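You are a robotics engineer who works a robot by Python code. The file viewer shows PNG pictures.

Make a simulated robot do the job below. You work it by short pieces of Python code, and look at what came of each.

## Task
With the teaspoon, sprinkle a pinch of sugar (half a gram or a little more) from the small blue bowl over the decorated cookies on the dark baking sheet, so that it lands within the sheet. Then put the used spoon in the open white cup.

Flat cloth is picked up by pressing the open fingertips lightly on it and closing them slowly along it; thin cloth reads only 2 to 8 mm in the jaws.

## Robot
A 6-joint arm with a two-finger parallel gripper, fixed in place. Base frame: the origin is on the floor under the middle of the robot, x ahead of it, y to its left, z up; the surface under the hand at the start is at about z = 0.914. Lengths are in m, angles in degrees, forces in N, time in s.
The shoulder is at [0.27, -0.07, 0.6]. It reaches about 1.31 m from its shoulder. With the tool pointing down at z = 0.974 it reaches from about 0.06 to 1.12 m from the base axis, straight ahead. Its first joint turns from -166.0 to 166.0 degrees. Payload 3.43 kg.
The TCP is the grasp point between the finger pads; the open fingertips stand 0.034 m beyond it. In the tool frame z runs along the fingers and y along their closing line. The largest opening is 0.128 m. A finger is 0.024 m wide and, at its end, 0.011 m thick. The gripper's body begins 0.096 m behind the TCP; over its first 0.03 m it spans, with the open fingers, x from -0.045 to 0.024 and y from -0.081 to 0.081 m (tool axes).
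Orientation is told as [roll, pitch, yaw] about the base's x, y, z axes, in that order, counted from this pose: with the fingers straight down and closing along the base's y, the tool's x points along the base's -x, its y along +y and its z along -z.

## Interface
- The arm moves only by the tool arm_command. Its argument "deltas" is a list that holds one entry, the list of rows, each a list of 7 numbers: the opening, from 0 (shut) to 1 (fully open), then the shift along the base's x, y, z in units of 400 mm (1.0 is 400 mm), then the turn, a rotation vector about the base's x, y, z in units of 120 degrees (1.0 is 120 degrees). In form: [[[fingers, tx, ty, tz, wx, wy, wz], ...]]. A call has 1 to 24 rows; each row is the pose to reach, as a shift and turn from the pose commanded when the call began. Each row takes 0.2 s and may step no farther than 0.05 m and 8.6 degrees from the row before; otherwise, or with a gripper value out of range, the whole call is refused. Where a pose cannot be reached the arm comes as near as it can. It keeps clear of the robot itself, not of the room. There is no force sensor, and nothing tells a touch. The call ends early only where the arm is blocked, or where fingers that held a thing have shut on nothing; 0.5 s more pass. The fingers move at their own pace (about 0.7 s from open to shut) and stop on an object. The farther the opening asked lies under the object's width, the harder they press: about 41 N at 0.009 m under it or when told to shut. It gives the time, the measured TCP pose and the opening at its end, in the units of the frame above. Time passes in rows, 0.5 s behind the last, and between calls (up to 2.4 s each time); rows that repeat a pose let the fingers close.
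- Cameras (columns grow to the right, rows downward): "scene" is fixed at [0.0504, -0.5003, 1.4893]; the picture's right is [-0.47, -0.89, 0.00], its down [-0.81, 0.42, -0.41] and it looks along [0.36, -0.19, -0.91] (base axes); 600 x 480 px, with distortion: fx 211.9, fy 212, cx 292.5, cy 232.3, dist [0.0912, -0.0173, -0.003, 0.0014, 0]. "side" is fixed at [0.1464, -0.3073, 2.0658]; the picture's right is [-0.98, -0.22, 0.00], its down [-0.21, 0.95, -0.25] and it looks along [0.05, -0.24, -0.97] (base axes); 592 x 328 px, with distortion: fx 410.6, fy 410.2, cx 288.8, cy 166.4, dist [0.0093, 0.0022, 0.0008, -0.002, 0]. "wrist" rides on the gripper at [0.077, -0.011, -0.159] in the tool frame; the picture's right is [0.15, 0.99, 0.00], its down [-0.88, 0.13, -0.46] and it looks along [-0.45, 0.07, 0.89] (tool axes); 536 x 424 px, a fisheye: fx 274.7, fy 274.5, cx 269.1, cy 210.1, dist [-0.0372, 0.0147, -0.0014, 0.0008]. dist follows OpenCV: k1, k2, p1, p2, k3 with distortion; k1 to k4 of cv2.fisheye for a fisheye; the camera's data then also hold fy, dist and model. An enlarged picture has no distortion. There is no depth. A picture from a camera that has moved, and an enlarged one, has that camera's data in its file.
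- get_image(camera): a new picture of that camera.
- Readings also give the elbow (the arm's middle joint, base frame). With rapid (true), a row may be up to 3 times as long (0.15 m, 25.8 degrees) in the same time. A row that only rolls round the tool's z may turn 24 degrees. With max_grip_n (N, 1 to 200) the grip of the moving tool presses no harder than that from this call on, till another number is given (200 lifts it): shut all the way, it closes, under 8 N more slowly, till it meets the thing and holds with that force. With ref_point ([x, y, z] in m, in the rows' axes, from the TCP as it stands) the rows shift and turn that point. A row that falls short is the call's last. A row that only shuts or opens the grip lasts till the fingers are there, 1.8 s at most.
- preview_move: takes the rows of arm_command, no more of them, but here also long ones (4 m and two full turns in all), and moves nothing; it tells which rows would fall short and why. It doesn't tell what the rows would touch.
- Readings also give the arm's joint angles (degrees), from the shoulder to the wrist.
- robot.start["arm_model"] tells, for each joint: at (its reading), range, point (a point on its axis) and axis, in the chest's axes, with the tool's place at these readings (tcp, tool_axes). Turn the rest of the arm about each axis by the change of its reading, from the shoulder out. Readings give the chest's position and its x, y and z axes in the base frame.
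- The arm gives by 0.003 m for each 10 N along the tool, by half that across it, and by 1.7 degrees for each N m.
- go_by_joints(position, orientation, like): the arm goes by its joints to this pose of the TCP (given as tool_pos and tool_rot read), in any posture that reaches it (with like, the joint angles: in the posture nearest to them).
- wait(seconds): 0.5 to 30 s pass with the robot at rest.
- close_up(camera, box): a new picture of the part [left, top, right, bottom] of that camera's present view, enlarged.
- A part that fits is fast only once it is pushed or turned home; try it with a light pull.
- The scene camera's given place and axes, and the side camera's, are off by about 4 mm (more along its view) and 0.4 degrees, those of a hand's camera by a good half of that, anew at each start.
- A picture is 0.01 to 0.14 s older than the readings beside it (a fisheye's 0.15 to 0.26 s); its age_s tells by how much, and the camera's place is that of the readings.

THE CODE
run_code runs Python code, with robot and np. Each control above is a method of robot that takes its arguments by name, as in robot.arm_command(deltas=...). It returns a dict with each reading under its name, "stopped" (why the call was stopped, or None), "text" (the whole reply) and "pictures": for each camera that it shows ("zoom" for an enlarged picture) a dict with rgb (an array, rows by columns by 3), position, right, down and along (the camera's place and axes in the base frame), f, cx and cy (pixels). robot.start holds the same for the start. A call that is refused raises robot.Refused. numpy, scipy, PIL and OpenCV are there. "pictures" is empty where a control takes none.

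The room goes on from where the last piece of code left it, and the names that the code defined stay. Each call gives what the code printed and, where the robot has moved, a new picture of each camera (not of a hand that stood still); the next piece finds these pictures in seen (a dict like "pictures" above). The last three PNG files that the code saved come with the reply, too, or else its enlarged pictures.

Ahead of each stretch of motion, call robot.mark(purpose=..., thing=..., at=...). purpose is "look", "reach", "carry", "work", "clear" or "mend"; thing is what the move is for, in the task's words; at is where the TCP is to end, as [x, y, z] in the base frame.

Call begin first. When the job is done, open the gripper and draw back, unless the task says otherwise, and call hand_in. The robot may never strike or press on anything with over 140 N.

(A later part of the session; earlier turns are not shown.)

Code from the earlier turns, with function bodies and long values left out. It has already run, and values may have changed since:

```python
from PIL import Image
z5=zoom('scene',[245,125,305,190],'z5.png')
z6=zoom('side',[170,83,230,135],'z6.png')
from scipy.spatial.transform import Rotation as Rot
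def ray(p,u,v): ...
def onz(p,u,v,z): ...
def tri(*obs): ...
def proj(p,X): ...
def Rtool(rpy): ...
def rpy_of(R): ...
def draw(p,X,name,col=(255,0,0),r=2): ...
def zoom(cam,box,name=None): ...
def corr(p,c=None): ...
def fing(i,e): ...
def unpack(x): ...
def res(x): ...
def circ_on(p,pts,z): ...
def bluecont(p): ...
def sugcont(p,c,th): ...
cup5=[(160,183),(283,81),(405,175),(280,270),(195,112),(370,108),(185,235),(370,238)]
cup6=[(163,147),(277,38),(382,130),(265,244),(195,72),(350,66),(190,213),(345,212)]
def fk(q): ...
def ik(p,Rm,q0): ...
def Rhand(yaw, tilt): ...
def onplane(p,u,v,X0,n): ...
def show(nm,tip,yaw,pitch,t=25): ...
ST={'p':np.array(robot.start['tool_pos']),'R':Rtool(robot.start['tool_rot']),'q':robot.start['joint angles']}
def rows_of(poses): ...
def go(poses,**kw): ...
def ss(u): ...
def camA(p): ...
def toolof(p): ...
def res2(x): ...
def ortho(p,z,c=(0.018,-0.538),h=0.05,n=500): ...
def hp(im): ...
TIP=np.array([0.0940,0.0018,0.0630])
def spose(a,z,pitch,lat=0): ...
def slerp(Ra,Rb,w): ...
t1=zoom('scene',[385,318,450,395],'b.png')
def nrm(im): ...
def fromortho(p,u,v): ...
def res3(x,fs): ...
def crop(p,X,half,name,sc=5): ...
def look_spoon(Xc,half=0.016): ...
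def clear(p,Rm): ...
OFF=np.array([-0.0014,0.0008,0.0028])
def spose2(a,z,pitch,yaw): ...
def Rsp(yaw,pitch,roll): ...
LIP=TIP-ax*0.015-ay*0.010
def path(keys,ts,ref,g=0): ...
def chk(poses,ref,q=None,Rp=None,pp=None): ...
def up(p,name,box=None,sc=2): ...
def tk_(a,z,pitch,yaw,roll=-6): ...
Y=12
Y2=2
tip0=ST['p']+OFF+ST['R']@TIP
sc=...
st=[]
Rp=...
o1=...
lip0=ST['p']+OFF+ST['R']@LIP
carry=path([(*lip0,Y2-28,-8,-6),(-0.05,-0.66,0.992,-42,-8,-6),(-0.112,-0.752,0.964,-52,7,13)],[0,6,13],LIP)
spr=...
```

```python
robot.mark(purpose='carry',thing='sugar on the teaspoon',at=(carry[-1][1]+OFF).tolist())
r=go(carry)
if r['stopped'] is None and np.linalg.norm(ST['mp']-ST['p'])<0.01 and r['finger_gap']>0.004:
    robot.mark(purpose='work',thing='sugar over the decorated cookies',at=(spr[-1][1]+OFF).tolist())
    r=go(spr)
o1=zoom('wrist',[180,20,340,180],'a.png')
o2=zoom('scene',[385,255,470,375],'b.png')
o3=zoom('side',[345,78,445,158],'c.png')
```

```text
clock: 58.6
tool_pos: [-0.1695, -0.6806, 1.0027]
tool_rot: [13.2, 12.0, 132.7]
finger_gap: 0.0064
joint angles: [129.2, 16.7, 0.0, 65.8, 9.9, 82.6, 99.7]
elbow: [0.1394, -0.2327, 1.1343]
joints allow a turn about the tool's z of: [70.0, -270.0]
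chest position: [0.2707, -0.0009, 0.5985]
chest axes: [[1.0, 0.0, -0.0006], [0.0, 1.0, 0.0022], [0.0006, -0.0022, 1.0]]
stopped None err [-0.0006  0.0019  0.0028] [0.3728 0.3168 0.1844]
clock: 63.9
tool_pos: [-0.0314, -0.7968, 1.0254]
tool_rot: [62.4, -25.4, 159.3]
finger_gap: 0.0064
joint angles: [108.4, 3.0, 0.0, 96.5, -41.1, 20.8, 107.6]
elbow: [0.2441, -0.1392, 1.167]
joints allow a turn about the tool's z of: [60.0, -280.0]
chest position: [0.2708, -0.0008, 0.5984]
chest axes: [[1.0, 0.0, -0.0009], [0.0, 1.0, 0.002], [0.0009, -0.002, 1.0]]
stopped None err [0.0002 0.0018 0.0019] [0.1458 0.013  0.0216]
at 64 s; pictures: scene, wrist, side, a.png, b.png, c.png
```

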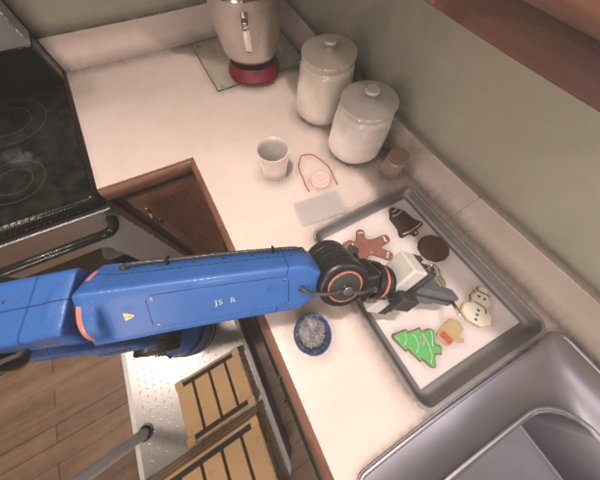

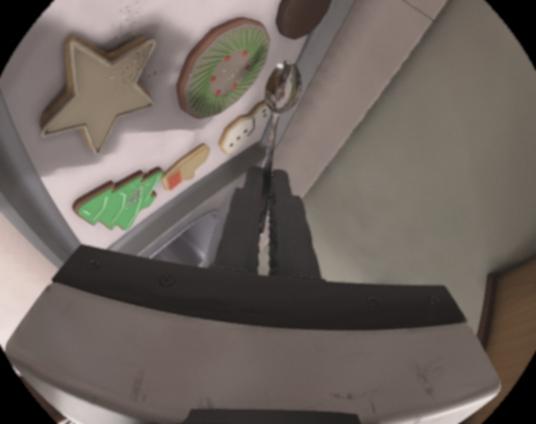

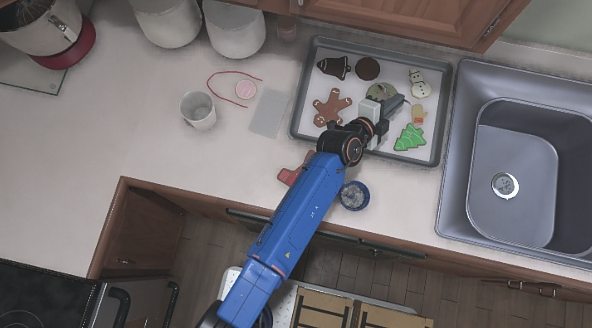

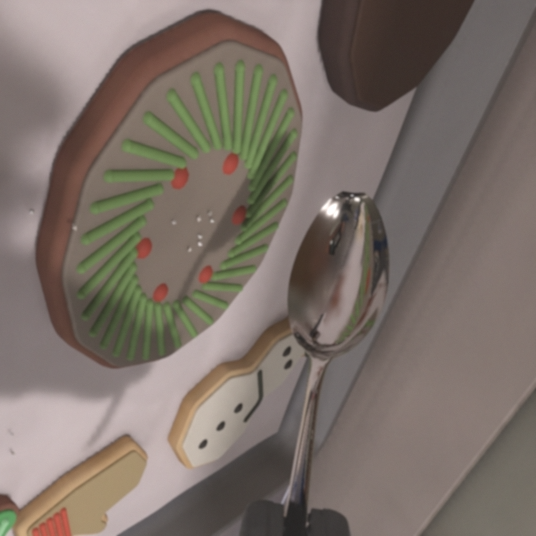

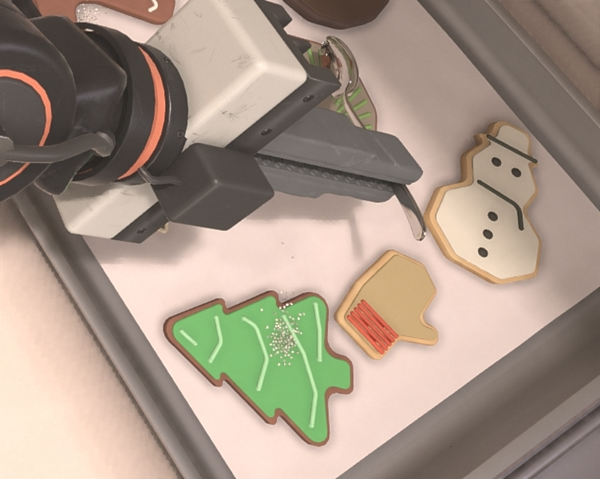

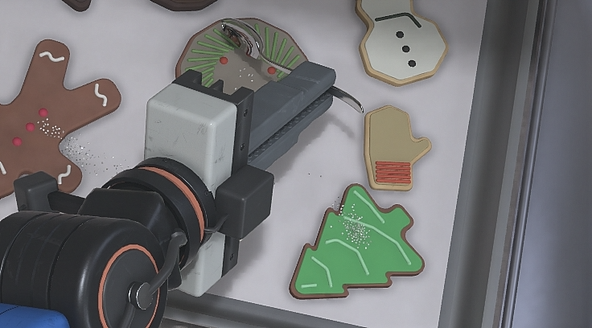

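```python
CUP=np.array([0.495,-0.675]);YC=48
fc=np.array([np.cos(np.radians(YC)),np.sin(np.radians(YC)),0])
def cpose(a,z,pitch):
    Rm=Rsp(YC,pitch,0);return np.r_[CUP,z]+a*fc-Rm@TIP-OFF,Rm
ph,Rh=cpose(0.0,1.035,62)
tip0=ST['p']+ST['R']@TIP;tip1=ph+Rh@TIP;Ra=ST['R'].copy()
poses=[];N=19
for i in range(1,N+1):
    u=i/N;w=ss(u);Rm=slerp(Ra,Rh,w)
    tip=tip0+(tip1-tip0)*w;tip[1]=tip0[1]+(tip1[1]-tip0[1])*ss(u/0.85);tip[2]=tip0[2]+(tip1[2]+0.012-tip0[2])*ss(u/0.65)-0.012*ss((u-0.8)/0.2)
    poses.append((0,tip-Rm@TIP,Rm))
chk(poses+[(0,*cpose(0.025,0.923,66))],TIP)
print(robot.preview_move(deltas=rows_of(poses))['text'])
```

```text
[ 0.019 -0.875  0.963] step 0.005 0.5 low 0.958 0.984 [108   3   0  96 -41  21 107] [ 0.25 -0.14  1.17] [ 0.1  -0.61  1.13]
[ 0.03  -0.868  0.967] step 0.013 1.4 low 0.963 0.992 [107   2   0  96 -40  23 105] [ 0.25 -0.13  1.17] [ 0.11 -0.6   1.14]
[ 0.047 -0.859  0.974] step 0.021 2.2 low 0.97 1.004 [106   1   0  96 -38  25 102] [ 0.25 -0.13  1.17] [ 0.12 -0.6   1.16]
[ 0.07  -0.846  0.982] step 0.027 2.9 low 0.979 1.02 [104   0   0  95 -37  29  98] [ 0.26 -0.11  1.17] [ 0.14 -0.59  1.17]
[ 0.097 -0.831  0.992] step 0.032 3.5 low 0.989 1.038 [101  -1   0  94 -36  33  94] [ 0.26 -0.1   1.17] [ 0.17 -0.58  1.19]
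[ 0.129 -0.814  1.002] step 0.037 4.0 low 1.0 1.052 [ 98  -2   0  93 -35  38  91] [ 0.27 -0.09  1.17] [ 0.2  -0.57  1.21]
[ 0.163 -0.796  1.013] step 0.04 4.4 low 1.011 1.067 [ 95  -3   0  91 -35  43  88] [ 0.27 -0.08  1.17] [ 0.23 -0.56  1.24]
[ 0.199 -0.777  1.023] step 0.042 4.6 low 1.021 1.081 [ 91  -4   0  89 -35  49  85] [ 0.27 -0.08  1.17] [ 0.26 -0.56  1.26]
[ 0.236 -0.759  1.032] step 0.043 4.8 low 1.03 1.094 [ 86  -4   0  87 -36  55  83] [ 0.27 -0.07  1.17] [ 0.3  -0.55  1.28]
[ 0.274 -0.741  1.039] step 0.043 4.8 low 1.038 1.105 [ 82  -4   0  85 -37  61  80] [ 0.27 -0.08  1.17] [ 0.34 -0.55  1.3 ]
[ 0.311 -0.723  1.044] step 0.042 4.8 low 1.043 1.113 [ 77  -3   0  82 -38  67  78] [ 0.27 -0.09  1.17] [ 0.38 -0.54  1.31]
[ 0.348 -0.708  1.047] step 0.04 4.6 low 1.046 1.118 [ 72  -2   0  79 -39  73  77] [ 0.28 -0.1   1.17] [ 0.42 -0.54  1.32]
[ 0.382 -0.695  1.047] step 0.038 4.4 low 1.046 1.12 [ 68   0   0  77 -39  78  75] [ 0.29 -0.11  1.17] [ 0.46 -0.54  1.33]
[ 0.413 -0.685  1.047] step 0.035 4.0 low 1.046 1.122 [ 65   2   0  74 -40  82  73] [ 0.3  -0.13  1.17] [ 0.49 -0.55  1.33]
[ 0.44  -0.678  1.047] step 0.03 3.5 low 1.046 1.123 [ 62   4   0  71 -40  85  72] [ 0.31 -0.14  1.17] [ 0.52 -0.55  1.34]
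[ 0.463 -0.675  1.046] step 0.026 2.9 low 1.045 1.122 [ 60   6   0  69 -40  88  70] [ 0.32 -0.16  1.16] [ 0.55 -0.56  1.34]
[ 0.48  -0.675  1.041] step 0.02 2.2 low 1.041 1.118 [ 59   8   0  67 -40  90  69] [ 0.33 -0.17  1.16] [ 0.57 -0.56  1.34]
[ 0.491 -0.675  1.037] step 0.013 1.4 low 1.037 1.113 [ 58   9   0  66 -40  91  68] [ 0.34 -0.18  1.16] [ 0.58 -0.57  1.33]
[ 0.495 -0.675  1.035] step 0.005 0.5 low 1.035 1.111 [ 58   9   0  66 -40  91  68] [ 0.34 -0.18  1.16] [ 0.59 -0.57  1.33]
[ 0.512 -0.656  0.923] step 0.115 4.0 low 0.923 1.002 [ 53   5   0  85 -45  82  82] [ 0.33 -0.14  1.17] [ 0.62 -0.54  1.21]
every row is in reach
at 64 s; pictures: scene, wrist, side
```

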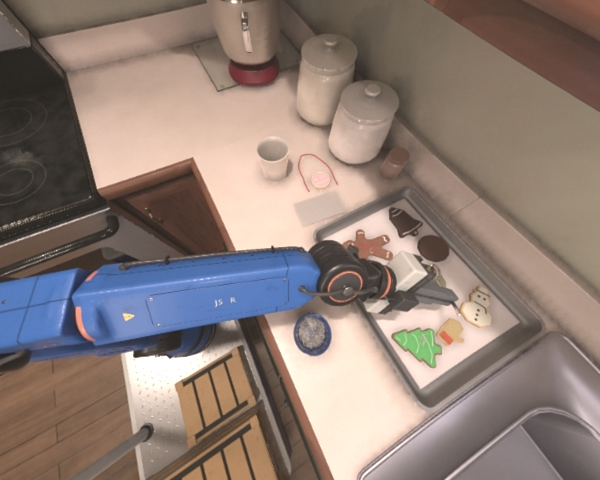

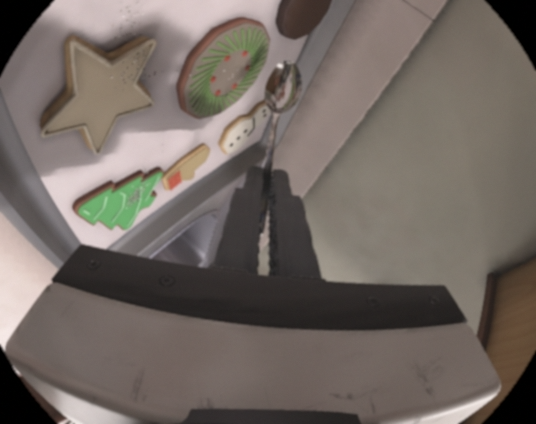

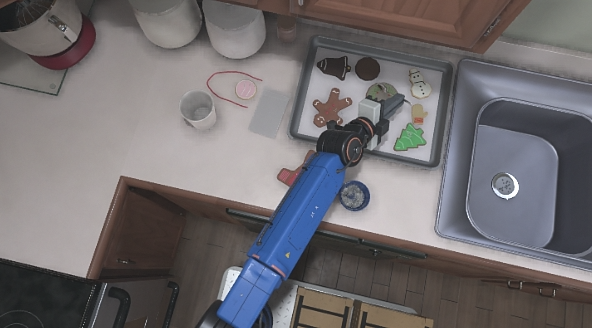

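```python
pf,Rf=cpose(0.025,0.923,66)
robot.mark(purpose='carry',thing='used spoon to the open white cup',at=(pf+OFF).tolist())
r=go(poses)
j1=zoom('wrist',[200,0,380,130],'a.png')
j2=zoom('scene',[245,100,305,190],'b.png')
j3=zoom('side',[160,70,240,135],'c.png')
```

```text
clock: 68.2
tool_pos: [0.4768, -0.693, 1.1438]
tool_rot: [-0.1, -42.2, -132.1]
finger_gap: 0.0064
joint angles: [57.4, 8.6, 0.0, 65.8, -40.4, 91.6, 68.5]
elbow: [0.3418, -0.1795, 1.1585]
joints allow a turn about the tool's z of: [100.0, -240.0]
chest position: [0.2711, -0.0008, 0.5983]
chest axes: [[1.0, 0.0, -0.0014], [0.0, 1.0, 0.002], [0.0014, -0.002, 1.0]]
stopped None err [0.0003 0.0022 0.0019] [-0.0988  0.1891 -0.167 ]
at 68 s; pictures: scene, wrist, side, a.png, b.png, c.png
```

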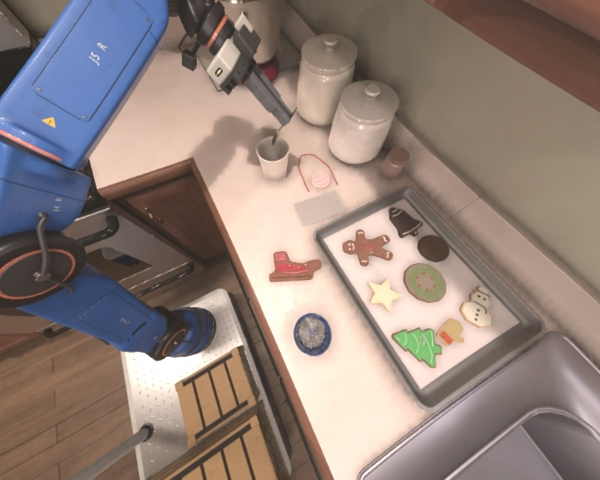

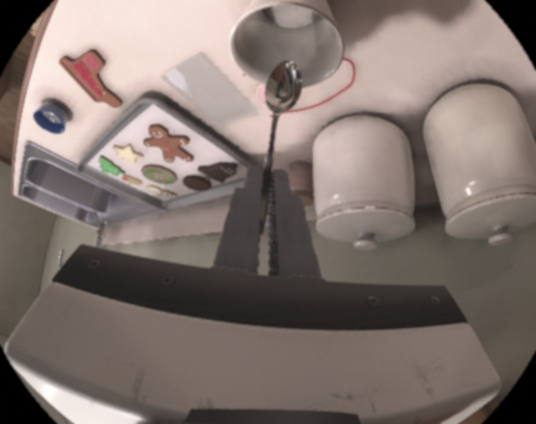

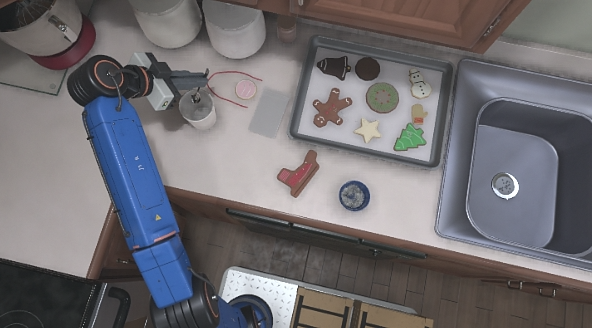

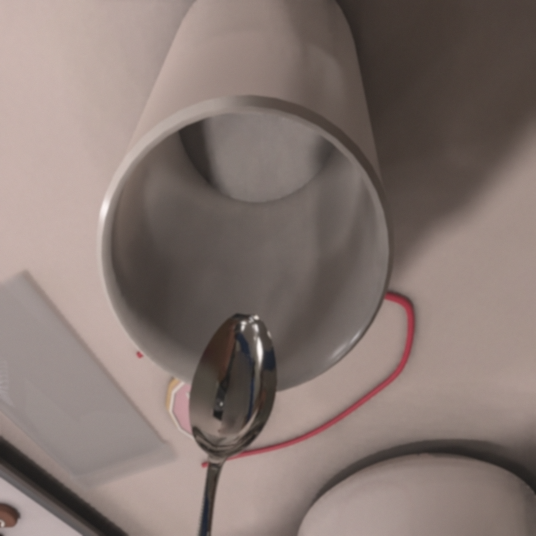

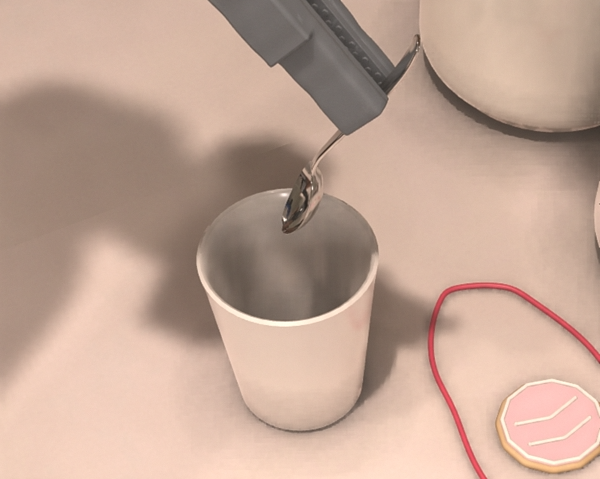

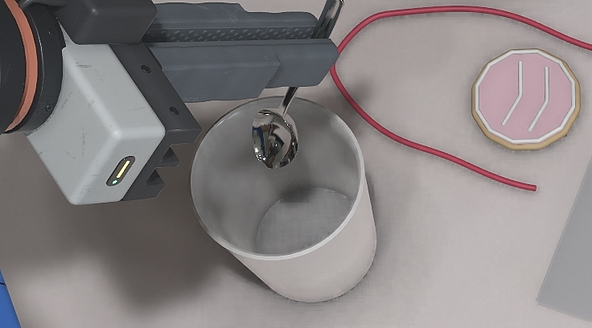

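```python
print(tri((corr(j1),247,315),(corr(j2),285,233),(corr(j3),274,167)),ST['mp']+ST['mR']@TIP)
rw=[(98,225),(245,96),(393,245),(330,368),(135,345),(140,140),(355,140)]
for z in (1.014,1.017): print(z,circ_on(j1,rw,z)[0],circ_on(z5,cup5,z)[0],circ_on(z6,cup6,z)[0])
for z in (0.917,0.92,0.923): print(z,circ_on(j1,[(180,135),(190,165),(215,190),(258,202),(300,189),(333,155)],z)[0],circ_on(z6,[(246,225),(262,180),(300,154),(340,155),(365,168)],z)[0])
f1=zoom('side',[315,85,435,155]);up(f1,'a.png')
f2=zoom('scene',[288,280,410,375]);up(f2,'b.png')
f3=zoom('scene',[405,318,445,355]);up(f3,'c.png')
```

```text
(array([ 0.4938, -0.6747,  1.0324]), [0.0007, 0.0008, 0.0011]) [ 0.4964 -0.6739  1.034 ]
1.014 [ 0.4912 -0.6743  0.0486] [ 0.498  -0.6756  0.0478] [ 0.4955 -0.6755  0.0479]
1.017 [ 0.4925 -0.6726  0.0479] [ 0.4952 -0.6745  0.0475] [ 0.4945 -0.6745  0.0478]
0.917 [ 0.4923 -0.673   0.0351] [ 0.496  -0.6762  0.0333]
0.92 [ 0.4931 -0.6719  0.0347] [ 0.495  -0.6752  0.0332]
0.923 [ 0.494  -0.6708  0.0343] [ 0.4941 -0.6742  0.0332]
at 68 s; pictures: a.png, b.png, c.png
```

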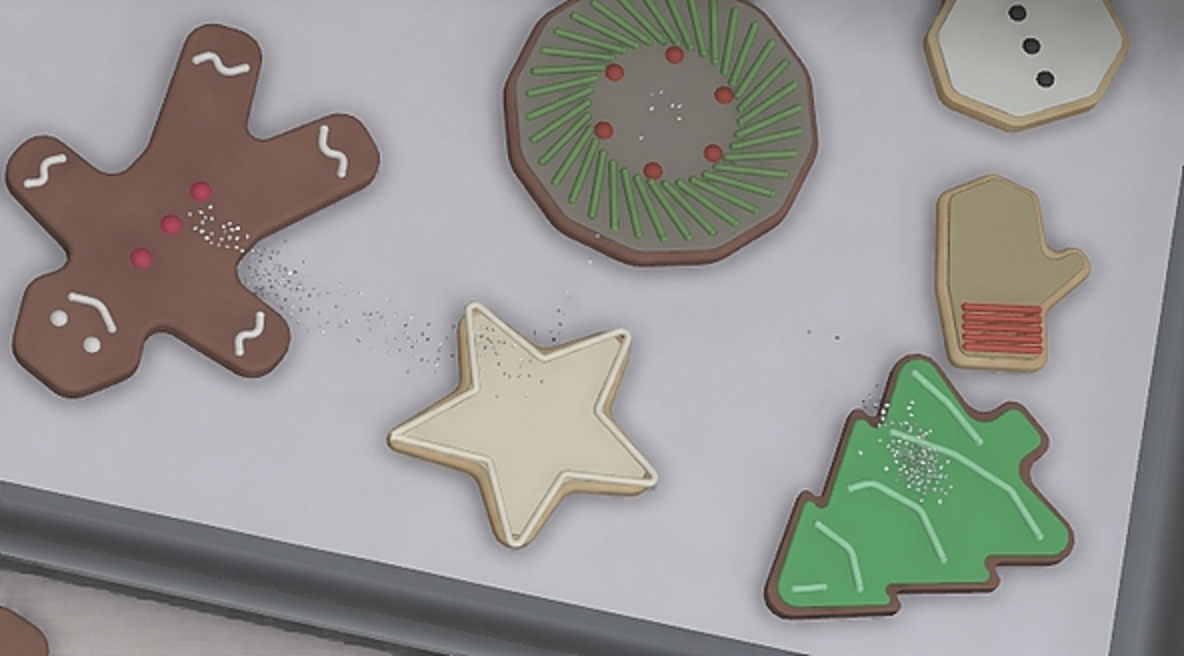

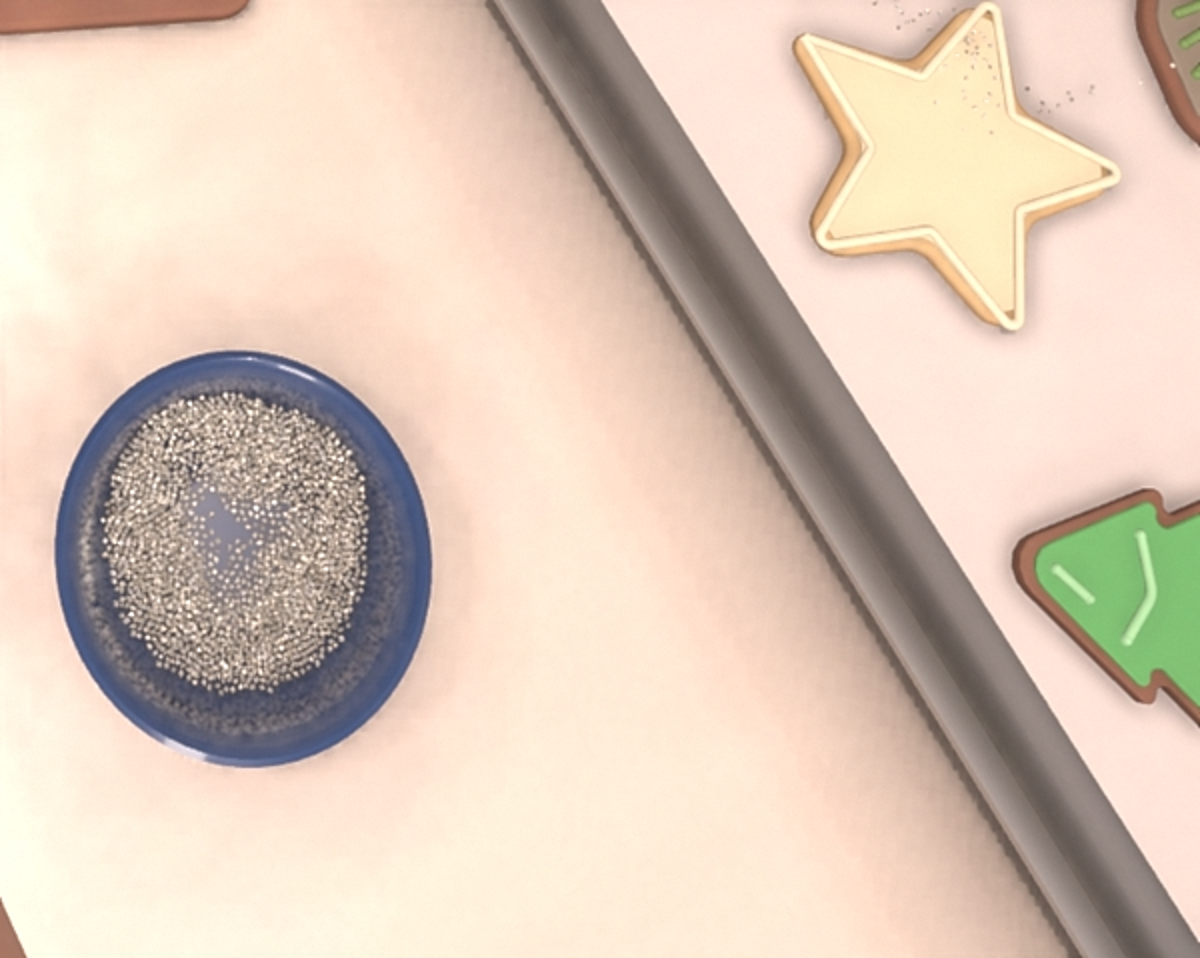

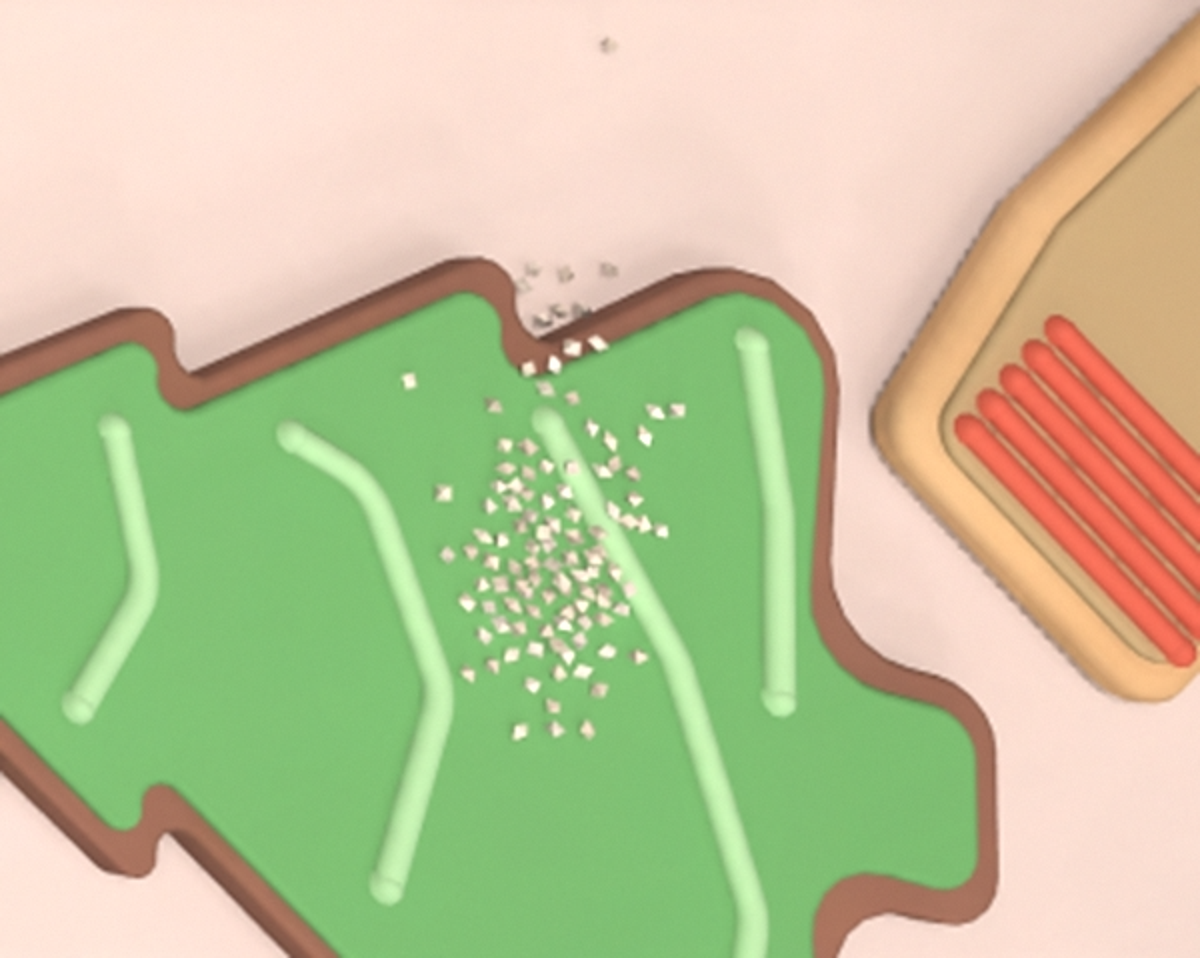

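```python
poses=[];N=11
for i in range(1,N+1):
    w=ss(i/N);poses.append((0,*cpose(0.026*w,1.035+(0.9235-1.035)*w,62+3*w)))
robot.mark(purpose='carry',thing='used spoon into the open white cup',at=(poses[-1][1]+OFF).tolist())
r=go(poses)
j1=zoom('wrist',[190,30,370,230],'a.png')
j2=zoom('scene',[245,110,305,190],'b.png')
j3=zoom('side',[165,80,235,135],'c.png')
print(ST['mp']+ST['mR']@TIP)
```

```text
clock: 70.9
tool_pos: [0.4961, -0.6711, 1.0336]
tool_rot: [0.1, -45.1, -131.9]
finger_gap: 0.0064
joint angles: [53.7, 4.7, 0.0, 85.0, -44.3, 81.8, 81.5]
elbow: [0.3254, -0.1458, 1.165]
joints allow a turn about the tool's z of: [90.0, -250.0]
chest position: [0.2711, -0.0007, 0.5983]
chest axes: [[1.0, 0.0, -0.0014], [0.0, 1.0, 0.0019], [0.0014, -0.0019, 1.0]]
stopped None err [-0.0017  0.0005  0.0019] [-0.1216  0.0143  0.1708]
[ 0.512  -0.6562  0.9225]
at 71 s; pictures: scene, wrist, side, a.png, b.png, c.png
```

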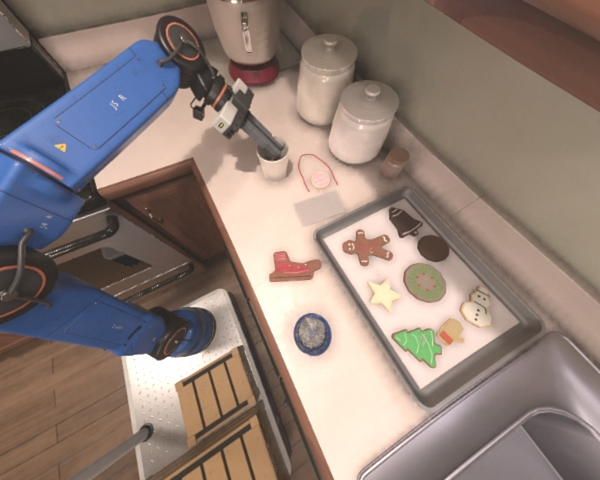

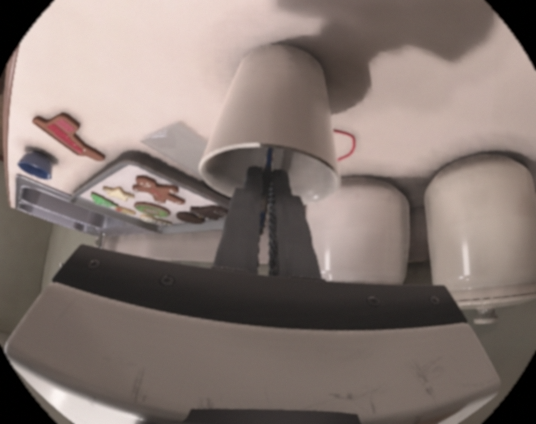

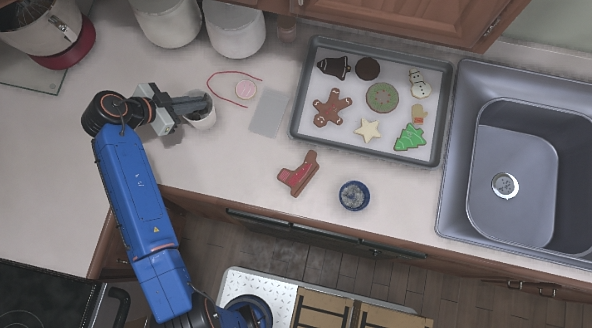

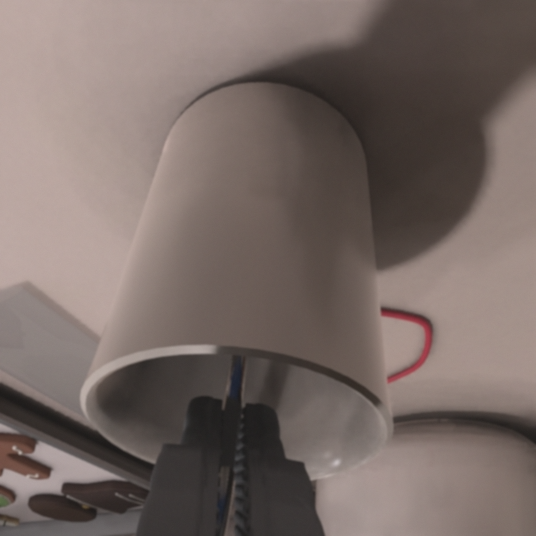

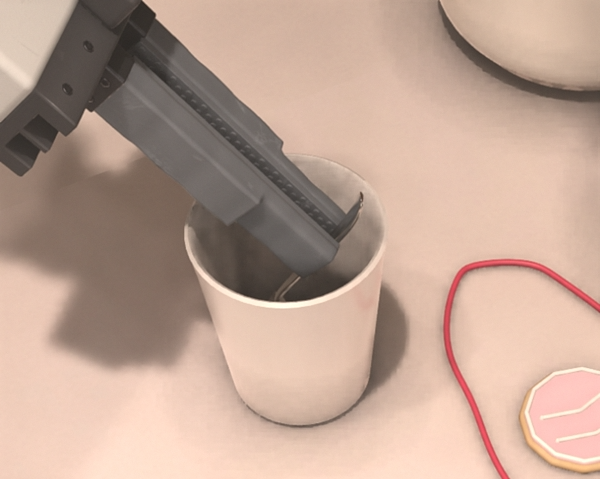

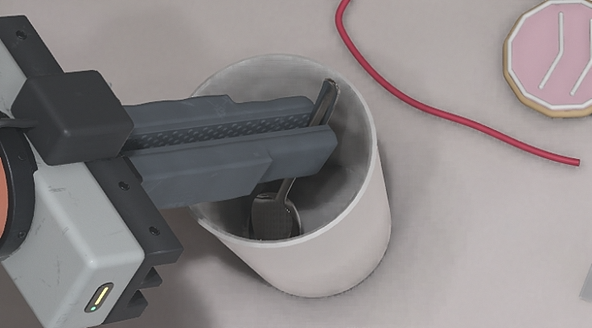

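```python
pa=ST['p'].copy();Ra=ST['R']
dv=0.10*fc+np.array([0,0,0.12])
poses=[(0.17,pa,Ra),(0.17,pa,Ra)]
N=10
for i in range(1,N+1):
    u=i/N;poses.append((0.17+0.83*ss((u-0.45)/0.5),pa+dv*ss(u),Ra))
robot.mark(purpose='clear',thing='used spoon in the open white cup',at=(pa+dv+OFF).tolist())
r=go(poses)
j2=zoom('scene',[245,125,305,190],'a.png')
j3=zoom('side',[170,83,230,135],'b.png')
a=robot.get_image(camera='side')['pictures']['side']['rgb'].astype(int);b=robot.start['pictures']['side']['rgb'].astype(int)
Image.fromarray(np.clip(abs(a-b)*3,0,255).astype(np.uint8)).resize((1184,656)).save('c.png')
```

```text
clock: 74.3
tool_pos: [0.5617, -0.5953, 1.155]
tool_rot: [-0.2, -45.1, -131.9]
finger_gap: 0.1276
joint angles: [43.7, 6.3, 0.0, 68.5, -45.9, 99.4, 77.9]
elbow: [0.3509, -0.1451, 1.1636]
joints allow a turn about the tool's z of: [90.0, -250.0]
chest position: [0.2712, -0.0006, 0.5983]
chest axes: [[1.0, 0.0, -0.0015], [0.0, 1.0, 0.0017], [0.0015, -0.0017, 1.0]]
stopped None err [-0.003   0.0019  0.0033] [ 0.0201  0.1719 -0.0415]
at 74 s; pictures: scene, wrist, side, a.png, b.png, c.png
```

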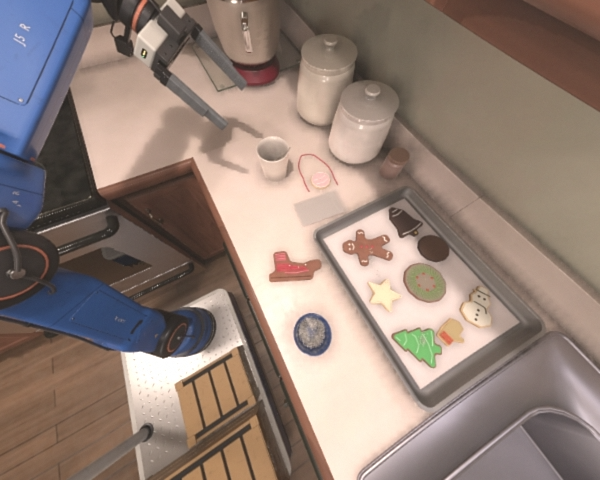

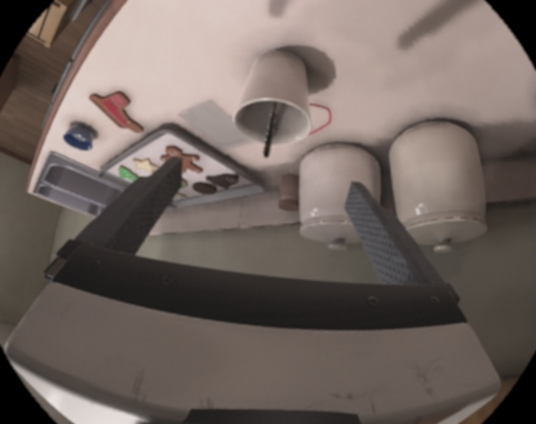

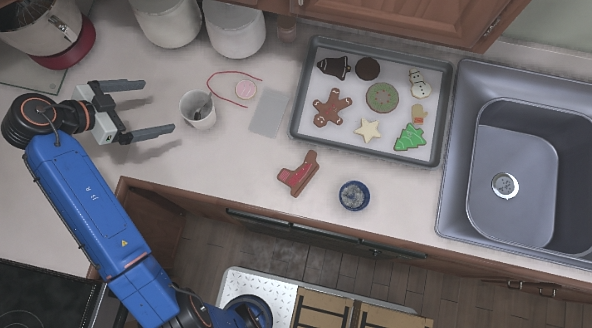

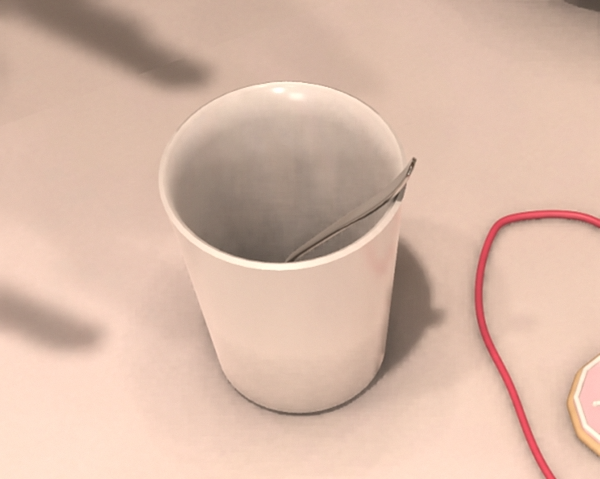

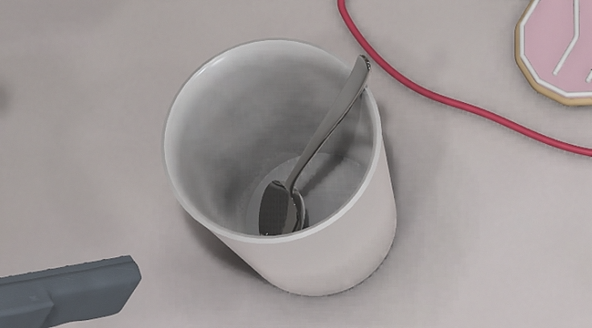

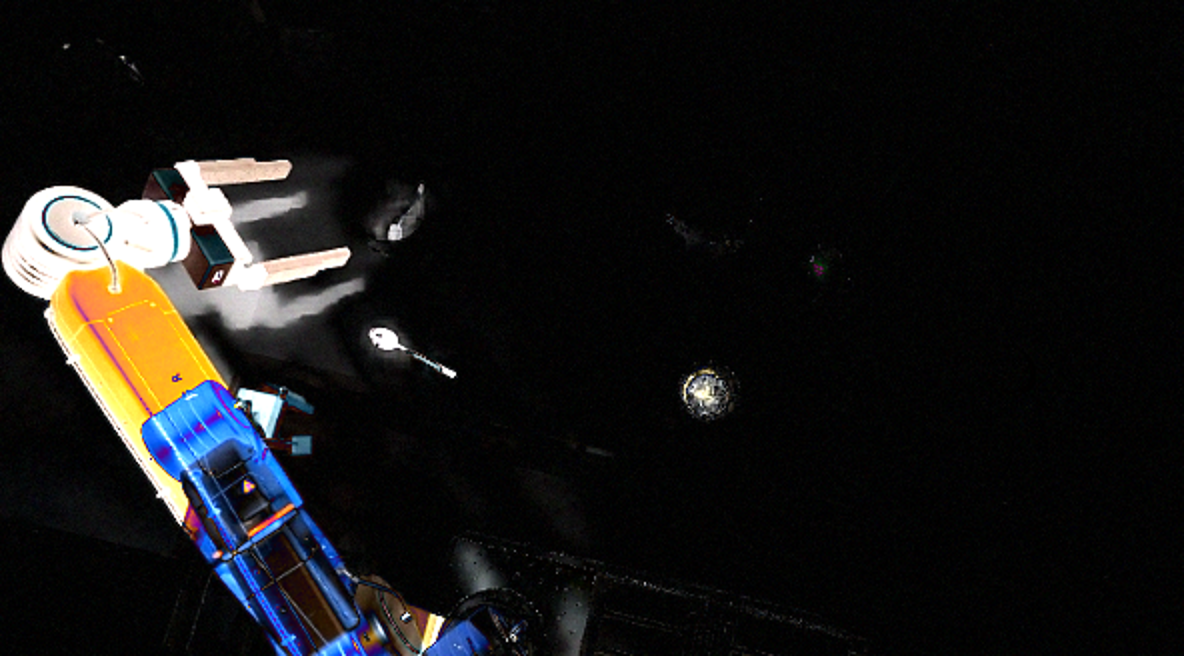

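Request:
hand_in()

```text
Handed in.
```

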